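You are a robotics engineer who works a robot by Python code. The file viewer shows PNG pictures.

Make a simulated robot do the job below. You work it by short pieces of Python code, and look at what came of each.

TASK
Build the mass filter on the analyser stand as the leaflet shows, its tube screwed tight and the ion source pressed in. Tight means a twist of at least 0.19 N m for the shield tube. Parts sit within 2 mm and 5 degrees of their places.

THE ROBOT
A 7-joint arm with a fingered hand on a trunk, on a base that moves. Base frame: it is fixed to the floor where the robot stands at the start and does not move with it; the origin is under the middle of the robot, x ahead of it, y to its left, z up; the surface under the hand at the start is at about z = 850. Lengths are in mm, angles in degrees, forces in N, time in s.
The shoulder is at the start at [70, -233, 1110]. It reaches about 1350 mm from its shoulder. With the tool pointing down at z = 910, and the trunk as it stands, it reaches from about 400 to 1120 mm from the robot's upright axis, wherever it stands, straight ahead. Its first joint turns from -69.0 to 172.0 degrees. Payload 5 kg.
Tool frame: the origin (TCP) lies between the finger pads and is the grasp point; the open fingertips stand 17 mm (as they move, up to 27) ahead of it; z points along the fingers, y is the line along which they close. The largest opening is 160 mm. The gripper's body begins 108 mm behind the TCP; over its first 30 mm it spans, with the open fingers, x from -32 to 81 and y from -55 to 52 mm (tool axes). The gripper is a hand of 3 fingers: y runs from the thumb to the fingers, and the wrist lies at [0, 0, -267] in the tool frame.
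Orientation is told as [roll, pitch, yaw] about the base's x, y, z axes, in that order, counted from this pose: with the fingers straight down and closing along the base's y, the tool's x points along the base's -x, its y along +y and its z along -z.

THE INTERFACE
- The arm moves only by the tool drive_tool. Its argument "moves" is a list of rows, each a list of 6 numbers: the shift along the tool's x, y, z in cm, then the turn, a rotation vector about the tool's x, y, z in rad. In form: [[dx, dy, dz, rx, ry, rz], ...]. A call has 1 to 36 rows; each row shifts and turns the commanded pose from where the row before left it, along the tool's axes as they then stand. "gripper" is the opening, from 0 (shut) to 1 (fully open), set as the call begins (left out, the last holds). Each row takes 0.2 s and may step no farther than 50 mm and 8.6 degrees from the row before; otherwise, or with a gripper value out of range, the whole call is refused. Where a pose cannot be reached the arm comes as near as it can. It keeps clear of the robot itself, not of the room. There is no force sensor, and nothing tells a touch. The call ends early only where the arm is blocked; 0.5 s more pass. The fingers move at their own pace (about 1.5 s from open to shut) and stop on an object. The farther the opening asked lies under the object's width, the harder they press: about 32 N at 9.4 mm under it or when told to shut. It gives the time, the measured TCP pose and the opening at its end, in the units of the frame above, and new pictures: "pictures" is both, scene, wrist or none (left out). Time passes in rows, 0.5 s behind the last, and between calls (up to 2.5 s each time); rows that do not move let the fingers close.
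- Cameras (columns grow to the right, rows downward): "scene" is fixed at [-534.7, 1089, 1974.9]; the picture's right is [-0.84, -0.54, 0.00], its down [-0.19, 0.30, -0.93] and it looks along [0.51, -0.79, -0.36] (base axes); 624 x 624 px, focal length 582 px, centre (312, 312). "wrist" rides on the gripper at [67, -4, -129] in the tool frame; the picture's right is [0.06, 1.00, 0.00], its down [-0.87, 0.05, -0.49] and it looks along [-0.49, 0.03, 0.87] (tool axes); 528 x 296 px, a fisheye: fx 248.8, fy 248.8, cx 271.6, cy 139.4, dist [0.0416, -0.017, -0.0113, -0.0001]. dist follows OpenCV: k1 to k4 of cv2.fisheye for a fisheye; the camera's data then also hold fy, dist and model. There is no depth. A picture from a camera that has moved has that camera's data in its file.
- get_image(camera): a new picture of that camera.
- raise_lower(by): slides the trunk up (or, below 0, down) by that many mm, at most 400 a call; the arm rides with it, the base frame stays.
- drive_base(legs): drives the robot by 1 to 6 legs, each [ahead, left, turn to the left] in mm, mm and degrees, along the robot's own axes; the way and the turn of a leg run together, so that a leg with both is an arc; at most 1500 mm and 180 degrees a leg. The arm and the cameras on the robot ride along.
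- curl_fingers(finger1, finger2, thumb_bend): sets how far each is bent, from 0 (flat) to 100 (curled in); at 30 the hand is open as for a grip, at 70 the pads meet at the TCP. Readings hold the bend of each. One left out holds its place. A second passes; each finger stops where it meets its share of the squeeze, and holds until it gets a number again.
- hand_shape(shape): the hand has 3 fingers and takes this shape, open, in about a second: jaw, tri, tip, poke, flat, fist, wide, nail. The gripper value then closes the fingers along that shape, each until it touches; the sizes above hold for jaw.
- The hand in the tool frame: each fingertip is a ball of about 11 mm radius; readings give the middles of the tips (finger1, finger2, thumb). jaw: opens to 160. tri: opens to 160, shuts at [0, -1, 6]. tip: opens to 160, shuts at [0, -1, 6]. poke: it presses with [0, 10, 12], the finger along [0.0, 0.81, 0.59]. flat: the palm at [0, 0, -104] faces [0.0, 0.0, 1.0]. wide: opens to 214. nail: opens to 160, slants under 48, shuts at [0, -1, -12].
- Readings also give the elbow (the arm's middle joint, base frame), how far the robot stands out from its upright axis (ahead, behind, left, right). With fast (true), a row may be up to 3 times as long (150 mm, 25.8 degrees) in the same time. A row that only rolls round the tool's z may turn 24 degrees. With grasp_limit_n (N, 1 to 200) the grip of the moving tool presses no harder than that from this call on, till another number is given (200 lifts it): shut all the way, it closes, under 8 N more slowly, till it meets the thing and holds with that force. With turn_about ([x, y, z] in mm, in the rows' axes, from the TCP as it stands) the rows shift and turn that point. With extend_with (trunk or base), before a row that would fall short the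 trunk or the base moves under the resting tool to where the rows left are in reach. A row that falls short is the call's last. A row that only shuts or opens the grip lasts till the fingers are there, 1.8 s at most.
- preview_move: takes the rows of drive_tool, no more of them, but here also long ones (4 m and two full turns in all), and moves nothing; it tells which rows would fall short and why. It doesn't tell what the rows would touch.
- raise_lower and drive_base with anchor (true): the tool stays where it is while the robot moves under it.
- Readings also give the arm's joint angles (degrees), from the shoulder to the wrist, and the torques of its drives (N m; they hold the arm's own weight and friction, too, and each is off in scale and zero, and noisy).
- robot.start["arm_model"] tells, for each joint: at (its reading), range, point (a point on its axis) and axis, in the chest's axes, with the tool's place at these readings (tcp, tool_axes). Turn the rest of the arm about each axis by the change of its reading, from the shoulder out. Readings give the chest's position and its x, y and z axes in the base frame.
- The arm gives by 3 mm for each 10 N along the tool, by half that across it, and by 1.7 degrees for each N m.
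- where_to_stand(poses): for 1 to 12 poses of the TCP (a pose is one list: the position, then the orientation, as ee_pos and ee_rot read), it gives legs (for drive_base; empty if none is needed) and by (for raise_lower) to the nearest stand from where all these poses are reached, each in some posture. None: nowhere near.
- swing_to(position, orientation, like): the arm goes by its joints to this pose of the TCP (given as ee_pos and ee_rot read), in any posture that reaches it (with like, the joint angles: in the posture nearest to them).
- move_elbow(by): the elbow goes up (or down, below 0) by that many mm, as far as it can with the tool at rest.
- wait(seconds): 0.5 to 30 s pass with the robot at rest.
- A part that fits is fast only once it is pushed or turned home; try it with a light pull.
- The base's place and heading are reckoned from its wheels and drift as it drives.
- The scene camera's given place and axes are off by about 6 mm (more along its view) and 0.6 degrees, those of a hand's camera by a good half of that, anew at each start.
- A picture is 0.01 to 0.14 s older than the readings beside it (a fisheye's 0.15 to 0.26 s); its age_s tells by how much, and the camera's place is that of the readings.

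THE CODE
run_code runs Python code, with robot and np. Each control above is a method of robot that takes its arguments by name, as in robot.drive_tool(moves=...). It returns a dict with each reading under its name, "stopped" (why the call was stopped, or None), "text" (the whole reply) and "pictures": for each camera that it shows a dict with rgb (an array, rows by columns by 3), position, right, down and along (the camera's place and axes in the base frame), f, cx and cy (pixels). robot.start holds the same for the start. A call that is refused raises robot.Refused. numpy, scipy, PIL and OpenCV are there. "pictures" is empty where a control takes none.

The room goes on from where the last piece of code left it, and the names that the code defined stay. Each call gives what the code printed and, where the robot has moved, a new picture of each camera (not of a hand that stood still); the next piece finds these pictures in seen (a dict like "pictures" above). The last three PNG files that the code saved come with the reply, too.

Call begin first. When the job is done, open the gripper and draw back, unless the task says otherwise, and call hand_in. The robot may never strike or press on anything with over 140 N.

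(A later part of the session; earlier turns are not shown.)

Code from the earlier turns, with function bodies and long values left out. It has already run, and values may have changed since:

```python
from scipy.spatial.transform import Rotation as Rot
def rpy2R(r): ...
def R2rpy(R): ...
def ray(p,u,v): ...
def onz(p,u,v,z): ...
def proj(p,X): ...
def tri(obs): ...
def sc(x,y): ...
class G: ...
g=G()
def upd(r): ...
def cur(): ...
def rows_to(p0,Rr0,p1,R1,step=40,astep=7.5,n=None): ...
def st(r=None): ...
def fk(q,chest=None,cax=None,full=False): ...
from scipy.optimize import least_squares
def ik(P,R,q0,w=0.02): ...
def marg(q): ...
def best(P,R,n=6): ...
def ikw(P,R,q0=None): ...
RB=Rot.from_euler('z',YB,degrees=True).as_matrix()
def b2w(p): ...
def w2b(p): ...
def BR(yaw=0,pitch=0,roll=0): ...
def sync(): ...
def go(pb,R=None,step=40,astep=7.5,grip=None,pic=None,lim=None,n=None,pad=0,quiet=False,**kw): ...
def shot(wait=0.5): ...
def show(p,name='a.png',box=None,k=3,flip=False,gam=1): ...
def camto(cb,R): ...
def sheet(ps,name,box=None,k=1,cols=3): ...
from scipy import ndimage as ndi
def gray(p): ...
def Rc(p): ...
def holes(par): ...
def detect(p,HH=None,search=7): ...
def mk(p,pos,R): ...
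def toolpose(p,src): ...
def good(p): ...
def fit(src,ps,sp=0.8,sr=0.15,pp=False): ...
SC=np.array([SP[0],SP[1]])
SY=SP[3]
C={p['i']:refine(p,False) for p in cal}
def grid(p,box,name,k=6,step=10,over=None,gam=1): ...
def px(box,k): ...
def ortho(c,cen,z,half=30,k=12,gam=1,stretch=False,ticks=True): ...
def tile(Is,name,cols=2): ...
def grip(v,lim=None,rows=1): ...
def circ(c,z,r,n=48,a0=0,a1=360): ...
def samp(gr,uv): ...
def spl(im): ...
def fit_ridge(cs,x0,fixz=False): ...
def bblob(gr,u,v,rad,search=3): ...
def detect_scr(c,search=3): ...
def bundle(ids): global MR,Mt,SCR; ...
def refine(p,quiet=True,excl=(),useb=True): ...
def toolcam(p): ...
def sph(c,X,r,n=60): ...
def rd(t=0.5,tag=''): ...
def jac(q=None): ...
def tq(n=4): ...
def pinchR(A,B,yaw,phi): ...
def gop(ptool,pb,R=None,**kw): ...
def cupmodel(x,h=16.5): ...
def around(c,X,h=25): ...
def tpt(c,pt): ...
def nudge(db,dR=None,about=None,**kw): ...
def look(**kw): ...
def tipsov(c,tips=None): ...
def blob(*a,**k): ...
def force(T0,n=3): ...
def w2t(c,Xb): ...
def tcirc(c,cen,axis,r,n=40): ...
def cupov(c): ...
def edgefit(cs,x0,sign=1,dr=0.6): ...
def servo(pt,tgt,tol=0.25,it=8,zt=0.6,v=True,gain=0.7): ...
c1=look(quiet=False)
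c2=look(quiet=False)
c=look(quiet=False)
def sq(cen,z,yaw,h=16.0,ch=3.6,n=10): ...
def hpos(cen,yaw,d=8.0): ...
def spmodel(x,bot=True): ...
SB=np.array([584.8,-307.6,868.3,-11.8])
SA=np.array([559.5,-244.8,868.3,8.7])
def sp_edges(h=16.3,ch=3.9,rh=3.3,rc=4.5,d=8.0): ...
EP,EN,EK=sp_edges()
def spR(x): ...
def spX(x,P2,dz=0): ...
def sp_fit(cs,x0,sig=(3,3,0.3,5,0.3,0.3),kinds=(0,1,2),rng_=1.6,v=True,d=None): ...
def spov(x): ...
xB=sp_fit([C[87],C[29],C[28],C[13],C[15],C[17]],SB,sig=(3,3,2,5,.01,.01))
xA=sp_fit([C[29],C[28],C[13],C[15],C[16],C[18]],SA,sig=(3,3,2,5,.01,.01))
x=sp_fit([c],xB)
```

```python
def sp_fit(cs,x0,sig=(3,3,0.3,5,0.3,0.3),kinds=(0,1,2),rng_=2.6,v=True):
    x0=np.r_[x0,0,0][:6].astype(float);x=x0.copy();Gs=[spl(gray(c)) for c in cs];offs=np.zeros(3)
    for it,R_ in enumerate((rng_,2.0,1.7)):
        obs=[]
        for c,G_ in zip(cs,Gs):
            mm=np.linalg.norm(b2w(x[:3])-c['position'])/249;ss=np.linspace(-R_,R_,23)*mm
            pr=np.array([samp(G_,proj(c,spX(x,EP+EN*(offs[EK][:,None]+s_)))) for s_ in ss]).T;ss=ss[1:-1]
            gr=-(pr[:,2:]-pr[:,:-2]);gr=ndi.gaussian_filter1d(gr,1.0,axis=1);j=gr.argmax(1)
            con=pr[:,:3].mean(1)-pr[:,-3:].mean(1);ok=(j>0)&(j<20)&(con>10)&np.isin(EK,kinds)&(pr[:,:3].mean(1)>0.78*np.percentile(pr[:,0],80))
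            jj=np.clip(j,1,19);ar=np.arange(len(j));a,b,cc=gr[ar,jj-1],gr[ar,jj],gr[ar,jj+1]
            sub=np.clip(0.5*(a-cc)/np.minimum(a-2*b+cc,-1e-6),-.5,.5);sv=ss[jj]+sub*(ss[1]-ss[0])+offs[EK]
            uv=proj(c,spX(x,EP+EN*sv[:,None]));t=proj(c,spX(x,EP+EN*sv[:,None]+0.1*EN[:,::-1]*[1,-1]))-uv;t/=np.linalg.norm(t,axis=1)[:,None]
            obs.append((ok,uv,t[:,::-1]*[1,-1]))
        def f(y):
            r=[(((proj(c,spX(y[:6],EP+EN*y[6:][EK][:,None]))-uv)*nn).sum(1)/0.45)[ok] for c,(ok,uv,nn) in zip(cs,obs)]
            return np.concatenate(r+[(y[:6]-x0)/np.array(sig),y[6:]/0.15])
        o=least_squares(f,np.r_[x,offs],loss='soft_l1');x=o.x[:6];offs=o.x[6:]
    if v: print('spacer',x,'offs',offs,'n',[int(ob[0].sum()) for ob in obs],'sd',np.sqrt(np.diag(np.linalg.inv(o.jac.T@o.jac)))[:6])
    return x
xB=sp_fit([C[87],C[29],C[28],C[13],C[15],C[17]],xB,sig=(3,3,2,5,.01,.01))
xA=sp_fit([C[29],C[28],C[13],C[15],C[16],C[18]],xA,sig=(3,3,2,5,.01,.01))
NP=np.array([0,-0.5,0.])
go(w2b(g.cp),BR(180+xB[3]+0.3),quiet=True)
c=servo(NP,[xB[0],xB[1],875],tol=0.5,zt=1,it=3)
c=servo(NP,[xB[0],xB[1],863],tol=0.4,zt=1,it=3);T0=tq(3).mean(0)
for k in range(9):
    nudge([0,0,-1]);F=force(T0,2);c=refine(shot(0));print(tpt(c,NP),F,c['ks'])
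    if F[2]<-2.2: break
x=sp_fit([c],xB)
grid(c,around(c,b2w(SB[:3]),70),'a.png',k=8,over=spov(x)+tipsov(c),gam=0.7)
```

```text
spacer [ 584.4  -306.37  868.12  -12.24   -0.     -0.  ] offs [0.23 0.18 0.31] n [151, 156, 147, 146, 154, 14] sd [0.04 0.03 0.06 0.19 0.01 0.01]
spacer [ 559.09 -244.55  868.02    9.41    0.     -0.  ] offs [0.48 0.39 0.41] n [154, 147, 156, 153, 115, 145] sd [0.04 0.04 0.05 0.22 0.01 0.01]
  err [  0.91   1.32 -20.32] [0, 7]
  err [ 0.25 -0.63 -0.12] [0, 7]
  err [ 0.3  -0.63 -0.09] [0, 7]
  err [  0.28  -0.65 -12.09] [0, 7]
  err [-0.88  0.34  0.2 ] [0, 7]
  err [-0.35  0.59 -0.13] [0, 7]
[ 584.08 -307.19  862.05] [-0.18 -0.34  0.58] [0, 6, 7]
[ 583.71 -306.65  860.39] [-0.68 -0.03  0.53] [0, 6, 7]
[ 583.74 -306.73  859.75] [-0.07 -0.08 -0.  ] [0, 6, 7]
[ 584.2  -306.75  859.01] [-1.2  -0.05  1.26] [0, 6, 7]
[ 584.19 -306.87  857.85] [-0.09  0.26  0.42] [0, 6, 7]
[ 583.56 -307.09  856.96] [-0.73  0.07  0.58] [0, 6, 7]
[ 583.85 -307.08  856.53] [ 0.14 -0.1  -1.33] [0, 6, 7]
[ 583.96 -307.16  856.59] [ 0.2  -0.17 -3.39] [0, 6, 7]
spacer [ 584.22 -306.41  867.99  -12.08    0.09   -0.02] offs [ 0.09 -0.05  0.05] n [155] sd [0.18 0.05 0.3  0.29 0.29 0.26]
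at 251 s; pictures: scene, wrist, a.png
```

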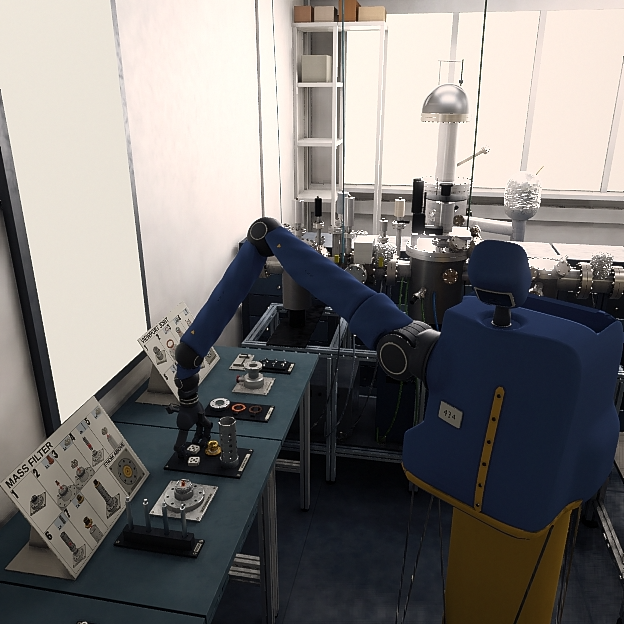

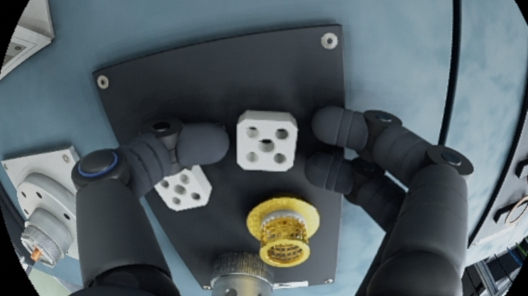

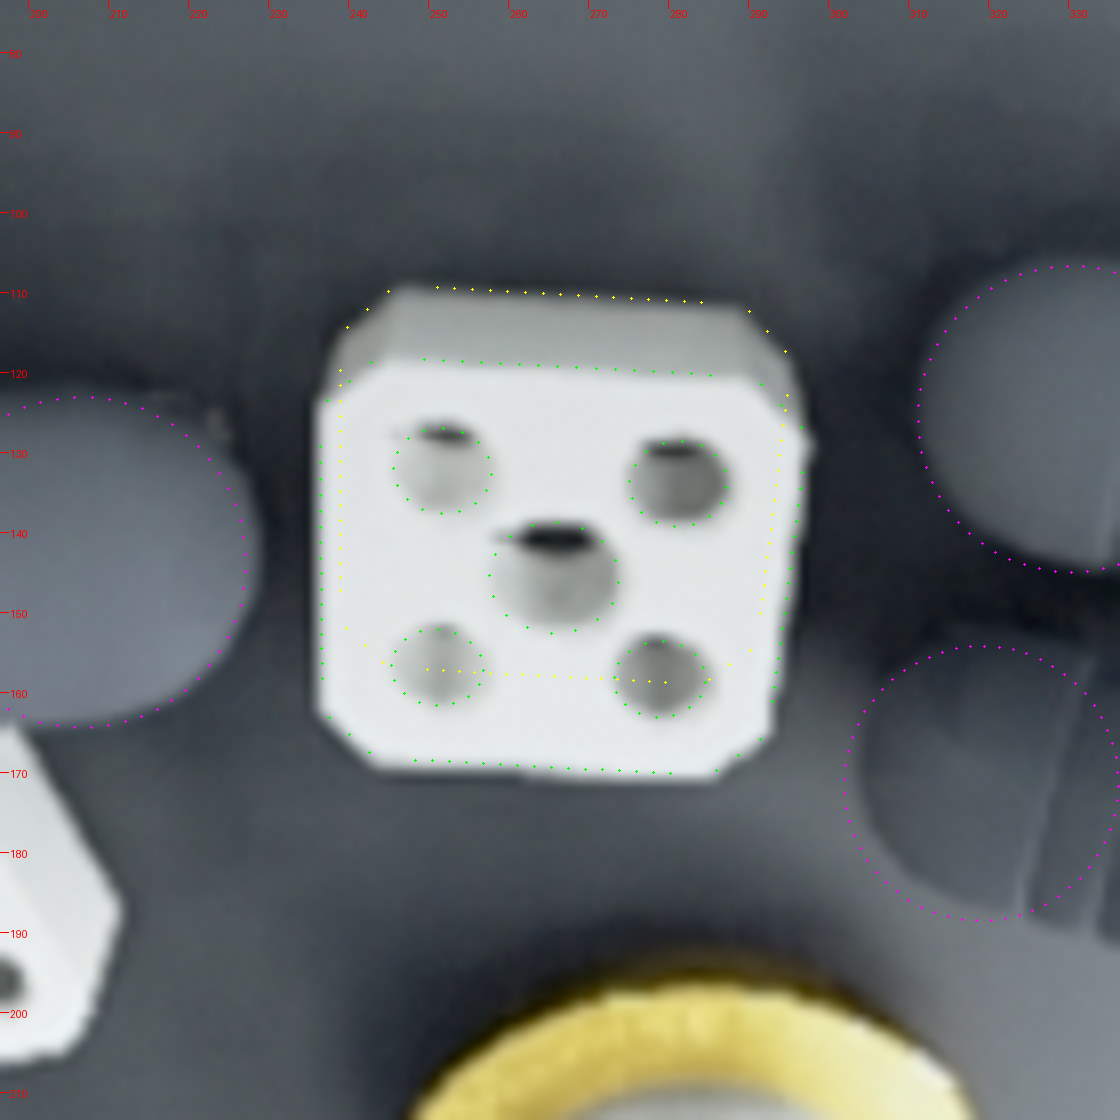

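```python
nudge([0.1,0.8,3.3]);c=look();print(tpt(c,NP))
grip(0,lim=7);rd(1.0)
c=look(quiet=False);xg=sp_fit([c],xB,sig=(3,3,.5,5,2,2));Ia=grid(c,(205,85,335,200),None,k=7,over=spov(xg)+tipsov(c),gam=0.8)
def sp_tool(c,x): return c['TR'].T@(b2w(x[:3])-c['TP']),c['TR'].T@spR(x)
def sp_from_tool(c,t):
    P=w2b(c['TP']+c['TR']@t[0]);Rw=RB.T@c['TR']@t[1];zc=Rw[:,2]
    ry=np.degrees(np.arctan2(zc[0],zc[2]));rx=-np.degrees(np.arcsin(zc[1]))
    Rz=Rot.from_euler('xyz',[rx,ry,0],degrees=True).as_matrix().T@Rw
    return np.r_[P,np.degrees(np.arctan2(Rz[1,0],Rz[0,0])),rx,ry]
tS=sp_tool(c,xg);print(tS[0])
nudge([0,0,10],step=4);rd(1)
c=look(quiet=False);x0=sp_from_tool(c,tS);print(x0);x1=sp_fit([c],x0,sig=(3,3,1,5,3,3));print(sp_tool(c,x1)[0])
tile([Ia,grid(c,(205,85,335,200),None,k=7,over=spov(x1)+tipsov(c),gam=0.8)],'a.png',2)
```

```text
[ 584.28 -306.43  857.94]
grip 0 w 27.6 tips [[14.8, 23.1, -12.5], [-14.8, 24.1, -12.0], [-0.3, -27.2, -12.7]] bend [69.0, 69.0, 53.0] None
 w 26.3 tips [[15.3, 23.5, -12.7], [-14.8, 22.8, -11.9], [-0.3, -27.2, -12.7]] bend [69.0, 69.0, 53.0]
shot 103 holes [0, 6, 7] scr [0] rms 0.091 tool [ 584.2  -306.89  858.04] vs cmd [-3.15 -0.55  0.09] rot vs cmd [ 0.19  0.19 -0.15]
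spacer [ 583.79 -306.03  866.97  -12.48    1.12    0.89] offs [ 0.07 -0.13 -0.02] n [134] sd [0.42 0.09 0.7  0.36 0.77 0.63]
[-0.61 -0.78 -8.93]
 w 26.3 tips [[15.3, 23.5, -12.7], [-14.8, 22.8, -11.9], [-0.3, -27.2, -12.7]] bend [69.0, 69.0, 53.0]
shot 104 holes [0, 6, 7] scr [0, 1] rms 0.142 tool [ 583.63 -306.16  867.79] vs cmd [-3.73  0.18 -0.15] rot vs cmd [ 0.16  0.2  -0.15]
[ 583.22 -305.29  876.73  -12.48    1.09    0.9 ]
spacer [ 582.6  -305.03  875.51  -12.99    1.02    2.35] offs [ 0.13 -0.15  0.07] n [137] sd [0.44 0.09 0.75 0.36 0.76 0.67]
[-1.27 -0.9  -7.71]
at 257 s; pictures: scene, wrist, a.png
```

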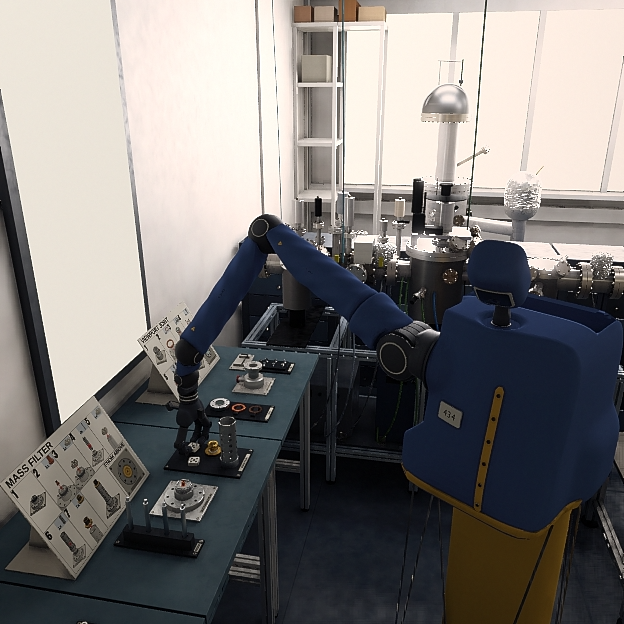

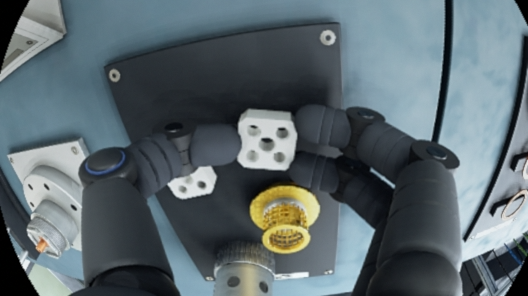

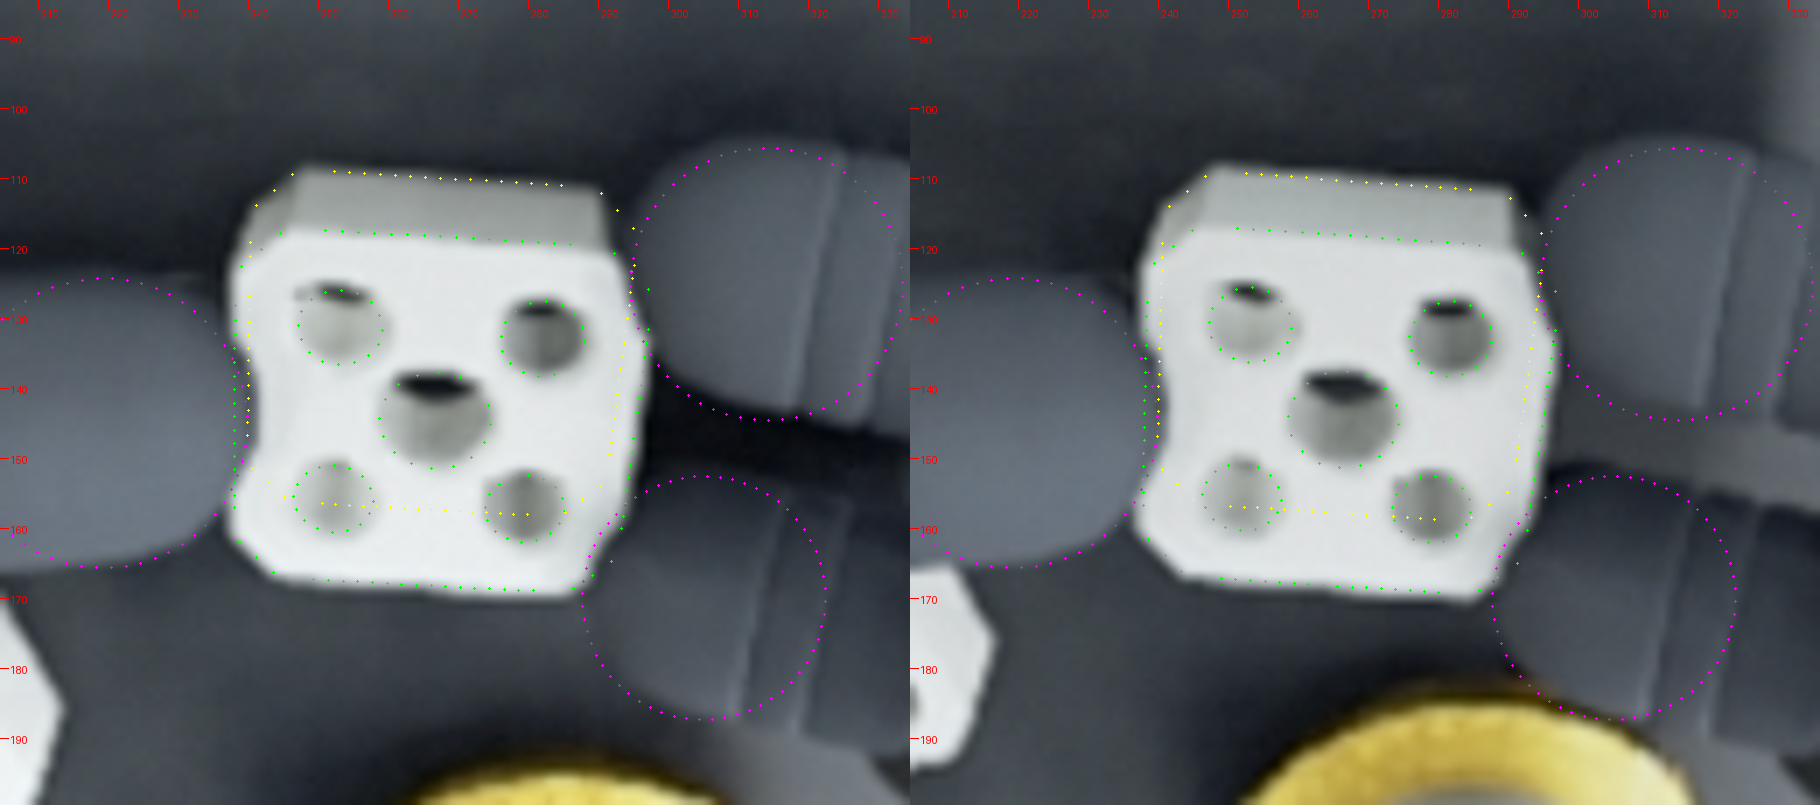

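```python
EKall=EK.copy()
def masked(on):
    # hide the outline on the two gripped sides (local +-y) and the chamfered corners
    EK[:]=EKall
    global MASK
    MASK=np.ones(len(EK),bool)
    if on: MASK=~((EKall==0)&(np.abs(EN[:,0])<0.9))
_src=None
def sp_fit(cs,x0,sig=(3,3,0.3,5,0.3,0.3),rng_=2.6,v=True,mask=None):
    x0=np.r_[x0,0,0][:6].astype(float);x=x0.copy();Gs=[spl(gray(c)) for c in cs];offs=np.zeros(3)
    mask=np.ones(len(EK),bool) if mask is None else mask
    for it,R_ in enumerate((rng_,2.0,1.7)):
        obs=[]
        for c,G_ in zip(cs,Gs):
            mm=np.linalg.norm(b2w(x[:3])-c['position'])/249;ss=np.linspace(-R_,R_,23)*mm
            pr=np.array([samp(G_,proj(c,spX(x,EP+EN*(offs[EK][:,None]+s_)))) for s_ in ss]).T;ss=ss[1:-1]
            gr=-(pr[:,2:]-pr[:,:-2]);gr=ndi.gaussian_filter1d(gr,1.0,axis=1);j=gr.argmax(1)
            con=pr[:,:3].mean(1)-pr[:,-3:].mean(1);ok=(j>0)&(j<20)&(con>10)&mask&(pr[:,:3].mean(1)>0.78*np.percentile(pr[:,0],80))
            jj=np.clip(j,1,19);ar=np.arange(len(j));a,b,cc=gr[ar,jj-1],gr[ar,jj],gr[ar,jj+1]
            sub=np.clip(0.5*(a-cc)/np.minimum(a-2*b+cc,-1e-6),-.5,.5);sv=ss[jj]+sub*(ss[1]-ss[0])+offs[EK]
            uv=proj(c,spX(x,EP+EN*sv[:,None]));t=proj(c,spX(x,EP+EN*sv[:,None]+0.1*EN[:,::-1]*[1,-1]))-uv;t/=np.linalg.norm(t,axis=1)[:,None]
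            obs.append((ok,uv,t[:,::-1]*[1,-1]))
        def f(y):
            r=[(((proj(c,spX(y[:6],EP+EN*y[6:][EK][:,None]))-uv)*nn).sum(1)/0.45)[ok] for c,(ok,uv,nn) in zip(cs,obs)]
            return np.concatenate(r+[(y[:6]-x0)/np.array(sig),y[6:]/0.15])
        o=least_squares(f,np.r_[x,offs],loss='soft_l1');x=o.x[:6];offs=o.x[6:]
    if v: print('spacer',x,'offs',offs,'n',[int(ob[0].sum()) for ob in obs],'sd',np.sqrt(np.diag(np.linalg.inv(o.jac.T@o.jac)))[:6])
    return x
MH=~((EK==0)&(np.abs(EN[:,0])<0.9));MHoles=EK>0
xg=sp_fit([C[103]],xB,sig=(3,3,.05,5,.1,.1),mask=MH);tS=sp_tool(C[103],xg);print(tS[0])
for cc in (C[103],C[104]):
    x1=sp_fit([cc],sp_from_tool(cc,tS),sig=(3,3,.1,5,3,3),mask=MH);print(sp_tool(cc,x1)[0])
nudge([0,0,70],step=10)
Rs=RB@Rot.from_euler('z',SY-xg[3],degrees=True).as_matrix()@RB.T@g.cR
gop(tS[0],[SC[0]+2.2,SC[1],950],Rs,step=20)
c=look(quiet=False);x0=sp_from_tool(c,tS);print(x0);x1=sp_fit([c],x0,sig=(3,3,.1,5,3,3),mask=MH);print(sp_tool(c,x1)[0])
grid(c,(205,65,335,200),'a.png',k=8,over=spov(x0)+[(circ(SC,920.4,4,24),'blue'),(sq(SC,912.4,SY,16.6,.1),'blue')],gam=1.3)
```

```text
spacer [ 584.64 -306.07  868.12  -12.55    0.01    0.01] offs [-0.2  -0.05 -0.  ] n [101] sd [0.07 0.06 0.05 0.32 0.1  0.1 ]
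[  0.22  -0.92 -10.08]
spacer [ 584.54 -306.06  868.08  -12.61    0.54    1.41] offs [-0.22 -0.03  0.02] n [105] sd [0.09 0.06 0.11 0.48 1.17 0.9 ]
[  0.12  -0.9  -10.04]
spacer [ 583.98 -305.18  877.84  -12.36   -0.44    4.  ] offs [-0.45  0.    0.13] n [107] sd [0.08 0.06 0.11 0.46 1.21 1.02]
[  0.11  -1.05 -10.04]
t 262.2 at [525.58 -74.29 942.5 ] err [ 0.83 -0.79  2.58] rot [ 0.1   0.1  -0.35] w 26.3 marg 28.0
shot 105 holes [0, 1, 2, 6, 7] scr [] rms 0.075 tool [521.82 -72.93 941.27] vs cmd [-2.92  0.57  1.35] rot vs cmd [ 0.33  0.1  -0.33]
[522.07 -72.08 951.35  -1.14   0.18  -0.12]
spacer [522.51 -71.66 951.32  -1.61  -2.9    1.09] offs [0.38 0.02 0.05] n [94] sd [0.08 0.06 0.11 0.46 0.99 0.7 ]
[  0.66  -1.34 -10.05]
at 263 s; pictures: scene, wrist, a.png
```

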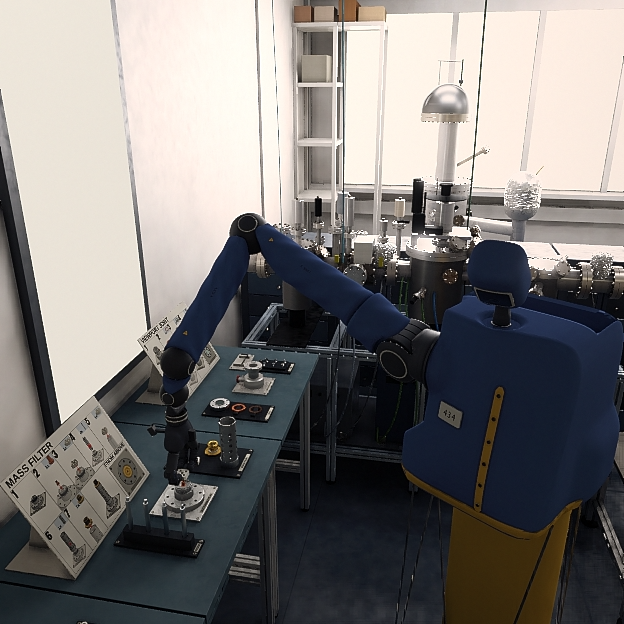

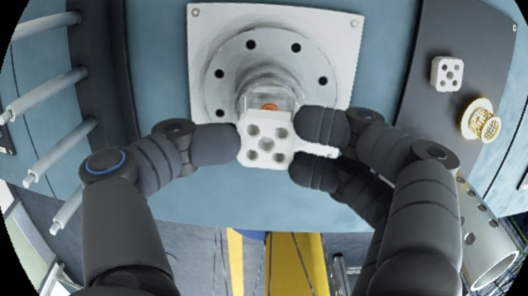

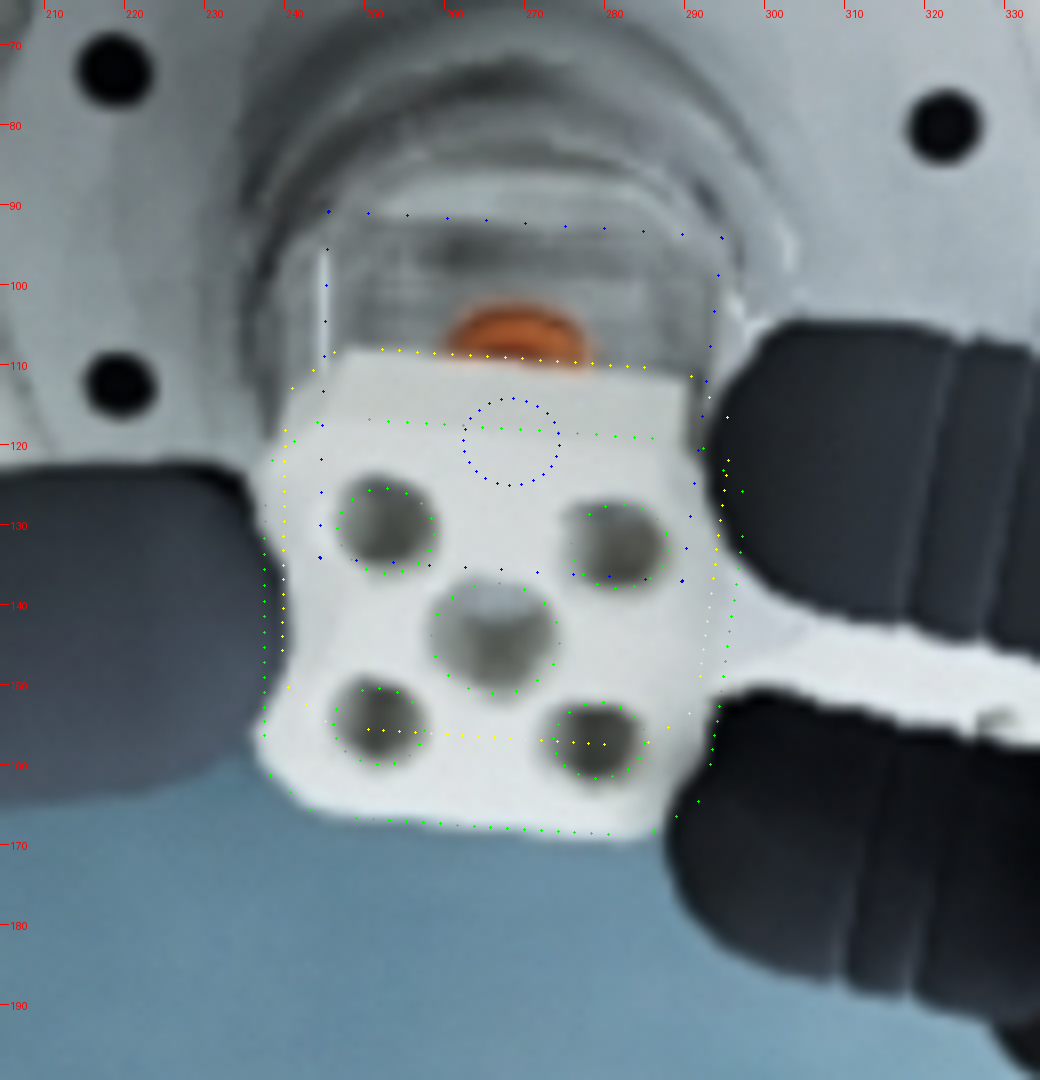

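```python
tS=(tS[0]+[0.1,-0.3,0],tS[1]);sp_bot=tS[0]-12*tS[1][:,2]
nudge([0,0,0],[-0.2,0.1,0.2],sp_bot)
c=servo(sp_bot,[*SC,922.5],tol=0.25,zt=0.8);T0=tq(4).mean(0)
def descend(pt,xy,zend,T0,step=1.0,fmax=2.5,gain=0.5,maxn=25,extra=None):
    c=refine(shot(0))
    for k in range(maxn):
        e=np.array(xy)-tpt(c,pt)[:2];e=np.clip(e*gain,-.4,.4);nudge([e[0],e[1],-step]);F=force(T0,2);c=refine(shot(0));print(tpt(c,pt),'F',F,c['ks'],extra(c) if extra else '')
        if F[2]<-fmax or tpt(c,pt)[2]<zend: break
    return c
def slip(c):
    x0=sp_from_tool(c,tS);x1=sp_fit([c],x0,sig=(3,3,.1,5,.5,.5),mask=MHoles,v=False);return (x1-x0)[[0,1,3]]
c=descend(sp_bot,SC,908.8,T0,extra=slip)
x0=sp_from_tool(c,tS)
grid(c,(205,65,335,200),'a.png',k=8,over=spov(x0)+[(circ(SC,920.4,4,24),'blue'),(sq(SC,912.4,SY,16.6,.1),'blue')],gam=1.3)
```

```text
err [  0.51  -0.54 -15.94] [0, 1, 2, 6, 7]
  err [-0.29  0.34 -0.51] [0, 1, 6, 7]
  err [-0.34  0.41 -0.47] [0, 1, 6, 7]
  err [-0.01 -0.57  0.57] [0, 1, 6, 7]
  err [-0.01 -0.53  0.54] [0, 1, 6, 7]
  err [-0.03  0.28 -0.2 ] [0, 1, 6, 7]
  err [ 0.    0.26 -0.25] [0, 1, 6, 7]
  err [-0.01  0.29 -0.27] [0, 1, 6, 7]
[523.22 -72.87 921.96] F [-0.68 -0.18  0.71] [0, 1, 6, 7] [ 0.53 -0.04 -0.78]
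[522.72 -73.02 921.13] F [-0.41 -0.62  0.74] [0, 1, 6, 7] [ 0.51 -0.05 -0.11]
[522.44 -72.17 919.24] F [-0.31 -0.21  0.69] [0, 1, 6, 7] [ 0.37 -0.51 -1.18]
[522.87 -72.12 918.5 ] F [-0.28 -0.42  0.94] [0, 1, 6, 7] [ 0.43 -0.45 -1.28]
[522.78 -72.23 917.65] F [-0.83 -0.02  0.53] [0, 1, 6, 7] [ 0.51 -0.13 -1.32]
[522.67 -73.35 916.05] F [-0.74 -0.96  1.81] [0, 1, 6, 7] [ 0.58 -0.11 -1.54]
[522.88 -72.33 915.24] F [-0.26  0.53 -0.49] [0, 1, 6, 7] [ 0.46 -0.04 -0.6 ]
[522.38 -72.47 914.47] F [-1.23 -0.84  1.79] [0, 1, 6, 7] [ 0.44 -0.08 -0.45]
[522.86 -72.38 913.55] F [-0.14  0.16 -0.65] [0, 1, 6, 7] [0.47 0.01 0.03]
[522.32 -72.57 912.65] F [-0.75 -0.28  0.08] [0, 1, 6, 7] [ 0.43 -0.17 -1.41]
[522.73 -72.52 911.76] F [-0.62 -0.05  0.28] [0, 1, 6, 7] [ 0.41 -0.02 -1.09]
[522.58 -72.47 910.82] F [-0.78  0.18 -1.91] [0, 1, 6, 7] [ 0.45 -0.16 -0.9 ]
[523.09 -72.56 910.37] F [ 0.48 -1.26 -1.77] [0, 1, 6, 7] [ 0.14  0.   -0.79]
[523.01 -72.49 910.1 ] F [-2.14 -1.58 -2.32] [0, 1, 6, 7] [ 0.09 -0.07 -0.78]
[522.95 -72.45 909.73] F [-0.96  0.07 -6.58] [0, 1, 6, 7] [-0.02 -0.09 -0.69]
at 296 s; pictures: scene, wrist, a.png
```

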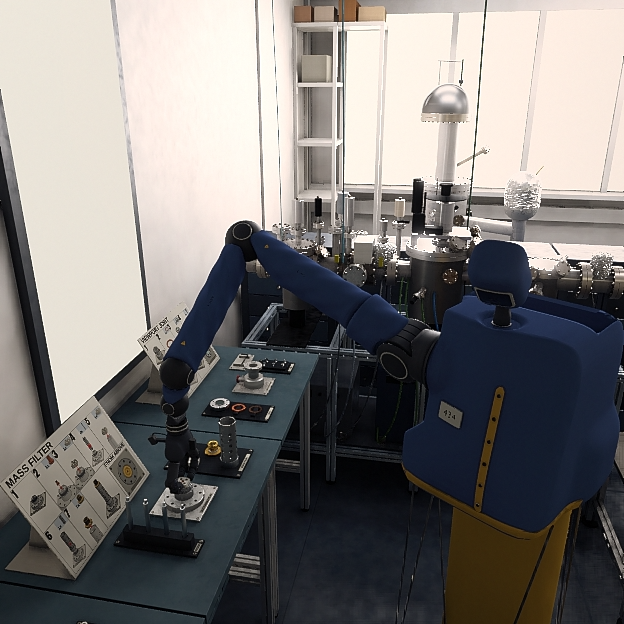

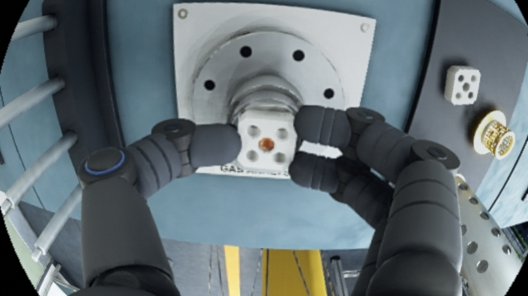

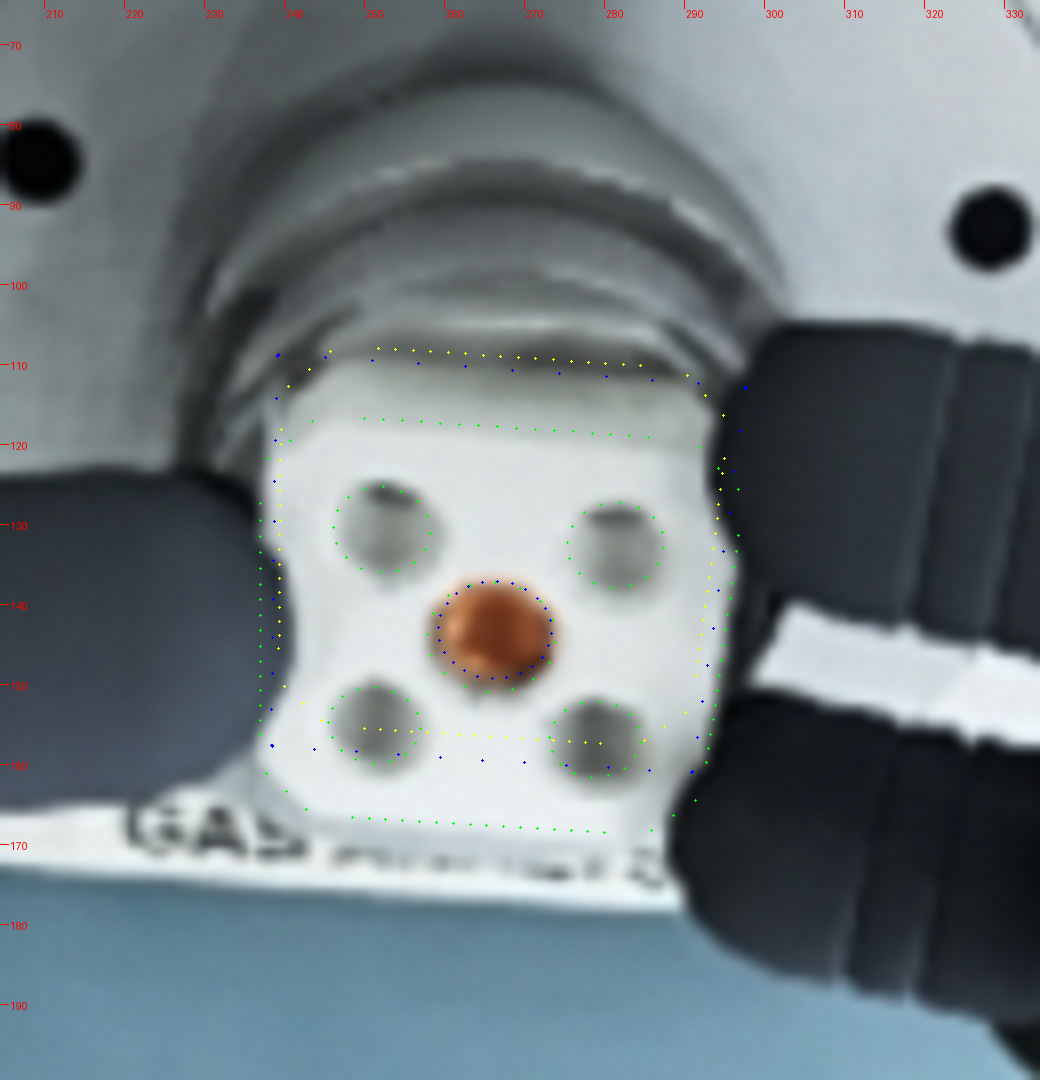

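```python
nudge([0,0,2.2]);grip(42/160);rd(1)
c0=look(quiet=False)
nudge([0,0,25],step=8);r=upd(robot.hand_shape(shape='jaw'));
go([523,-73,955],BR(135,-8));c1=look(quiet=False)
go([523,-73,950],BR(45,0,0));c2=look(quiet=False)
go([523,-73,945],BR(0,12,0));c3=look(quiet=False)
xL=sp_fit([c1,c2,c3],[*SC,920.5,SY],sig=(3,3,3,5,3,3),mask=MHoles)
tile([grid(c,around(c,b2w([*SC,918]),35),None,k=9,over=spov(xL),gam=1.8) for c in (c1,c2,c3)],'a.png',3)
```

```text
grip 0.263 w 42.3 tips [[15.1, 31.8, -11.6], [-14.6, 31.4, -11.7], [0.5, -33.5, -11.8]] bend [64.0, 64.0, 50.0] None
 w 42.3 tips [[15.1, 31.8, -11.6], [-14.6, 31.4, -11.7], [0.5, -33.5, -11.8]] bend [64.0, 64.0, 50.0]
shot 130 holes [0, 1, 6, 7] scr [] rms 0.061 tool [522.55 -73.89 911.38] vs cmd [-2.34  0.19  0.42] rot vs cmd [ 0.07  0.13 -0.09]
t 303.0 at [523.19 -73.51 954.8 ] err [ 0.19 -0.51 -0.2 ] rot [ 0.07 -0.07 -0.21] w 159.3 marg 32.0
shot 131 holes [0, 1, 4, 5, 6, 7] scr [4, 6, 7] rms 0.192 tool [521.78 -71.64 955.89] vs cmd [-1.22  1.36  0.89] rot vs cmd [ 0.05 -0.07 -0.11]
t 306.6 at [521.83 -72.62 950.3 ] err [-1.17  0.38  0.3 ] rot [ 0.21 -0.07 -0.4 ] w 159.3 marg 17.0
shot 132 holes [0, 1, 2, 3, 4, 5, 6, 7] scr [0, 6] rms 0.125 tool [522.04 -72.4  950.3 ] vs cmd [-0.96  0.6   0.3 ] rot vs cmd [ 0.07 -0.03 -0.33]
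t 309.0 at [522.69 -70.81 945.9 ] err [-0.31  2.19  0.9 ] rot [ 0.1   0.1  -0.12] w 159.3 marg 12.0
shot 133 holes [0, 1, 2, 3, 4, 5, 6, 7] scr [1, 4, 5] rms 0.115 tool [523.17 -72.25 945.36] vs cmd [0.17 0.75 0.36] rot vs cmd [ 0.02  0.17 -0.05]
spacer [522.57 -72.67 919.87  -1.17  -0.43  -0.14] offs [-0.   -0.04 -0.2 ] n [75, 75, 70] sd [0.04 0.05 0.11 0.22 0.62 0.65]
at 309 s; pictures: scene, wrist, a.png
```

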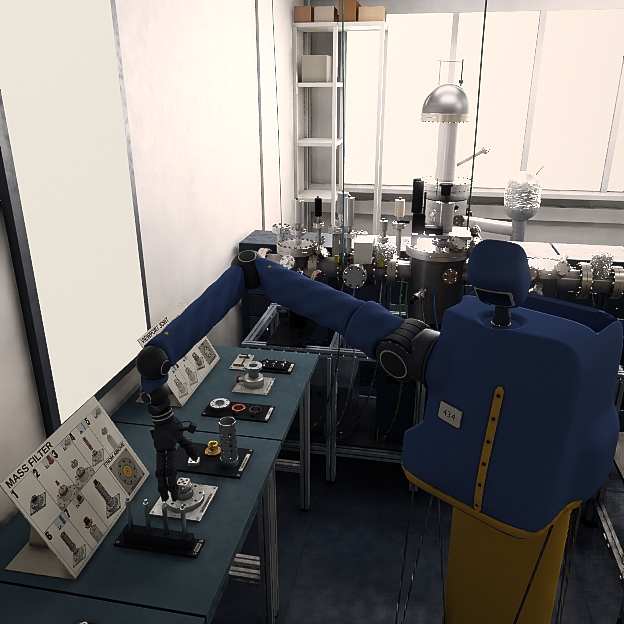

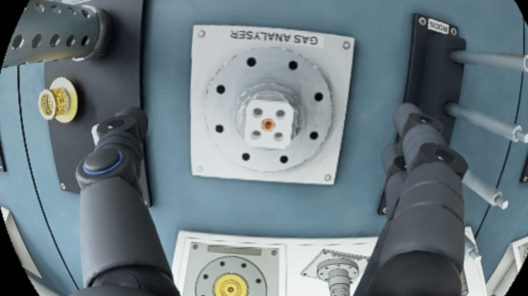

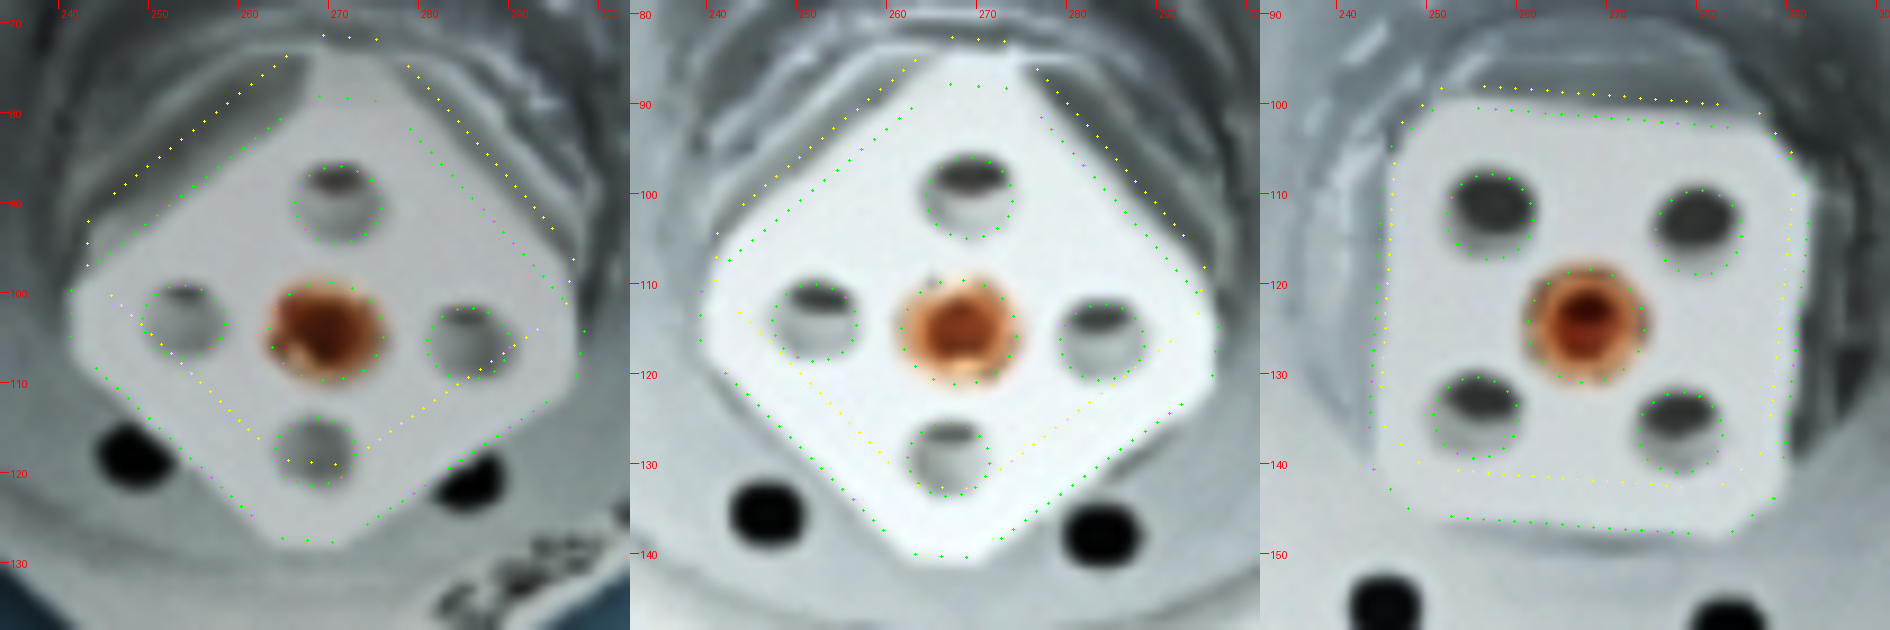

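```python
go([523,-40,1030],BR(0));r=upd(robot.move_elbow(by=80));st()
grip(100/160)
go([470,98,1015],BR(0));ca=look(quiet=False)
go([570,98,1015],BR(0));cb=look(quiet=False)
go([525,80,1020],BR(90));cc=look(quiet=False)
go([475,85,1020],BR(90,0,20));cd=look(quiet=False)
sheet([ca,cb,cc,cd],'a.png',k=2,cols=2)
```

```text
t 310.5 at [ 523.29  -40.11 1029.9 ] err [ 0.29 -0.11 -0.1 ] rot [-0.1  0.  -0.1] w 159.3 marg 15.0
t 311.6 pos [498.4, 163.4, 1030.8] rot [-0.1, 0.0, 22.4] w 159.3 stop None q [-10.8, 122.2, -12.6, 115.7, -54.3, 17.8, 86.8]
grip 0.625 w 101.0 tips [[15.5, 60.0, 6.0], [-15.6, 60.1, 6.4], [0.0, -63.6, 4.8]] bend [45.0, 45.0, 44.0] None
t 314.8 at [ 470.43   98.58 1014.8 ] err [ 0.43  0.58 -0.2 ] rot [ 0.   0.1 -0.3] w 101.4 marg 19.0
shot 134 holes [2, 3, 4, 5] scr [2, 4, 5, 6, 7] rms 0.343 tool [ 470.56  100.3  1016.43] vs cmd [0.56 2.3  1.43] rot vs cmd [ 0.01  0.   -0.17]
t 316.5 at [ 570.11   99.07 1016.3 ] err [0.11 1.07 1.3 ] rot [ 0.1  0.1 -0.2] w 101.4 marg 18.0
shot 135 holes [0, 1, 2, 7] scr [0, 7] rms 0.342 tool [ 569.46   98.77 1016.01] vs cmd [-0.54  0.77  1.01] rot vs cmd [ 0.05  0.05 -0.12]
t 320.0 at [ 524.89   82.41 1020.1 ] err [-0.11  2.41  0.1 ] rot [ 0.   0.2 -0.1] w 101.4 marg 14.0
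shot 136 holes [] scr [] rms None tool [ 523.77   82.32 1020.33] vs cmd [-1.23  2.32  0.33] rot vs cmd [ 0.01  0.18 -0.13]
t 322.1 at [ 475.99   85.34 1019.9 ] err [ 0.99  0.34 -0.1 ] rot [-0.   0.  -0.1] w 101.4 marg 16.0
shot 137 holes [] scr [6] rms 0.07 tool [ 474.41   86.47 1020.31] vs cmd [-0.59  1.47  0.31] rot vs cmd [-0.01  0.05 -0.1 ]
at 323 s; pictures: scene, wrist
```

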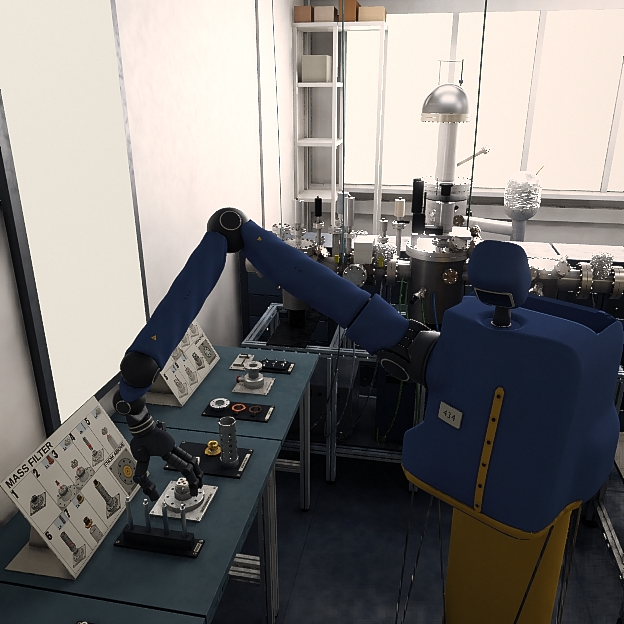

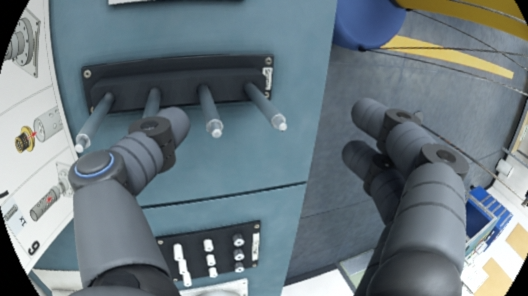

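```python
ROD=[np.array([450.3+50*i,99.0-0.85*i]) for i in range(4)]
def rodov(xy,zs=978,zt=988): return [(circ(xy,zs,5,24),'lime'),(circ(xy,zt,3,16),'red'),(circ(xy,zs,3,16),'red')]
Is=[]
for c,i in ((ca,0),(ca,1),(cb,2),(cb,3),(cc,1),(cc,2),(cd,0),(cd,1)):
    Is.append(grid(c,around(c,b2w([*ROD[i],978]),19),None,k=12,over=rodov(ROD[i])))
tile(Is,'a.png',4)
tile([grid(c,(150,0,400,296),None,k=3) for c in (ca,cb)],'b.png',2)
```

```text
at 323 s; pictures: a.png, b.png
```

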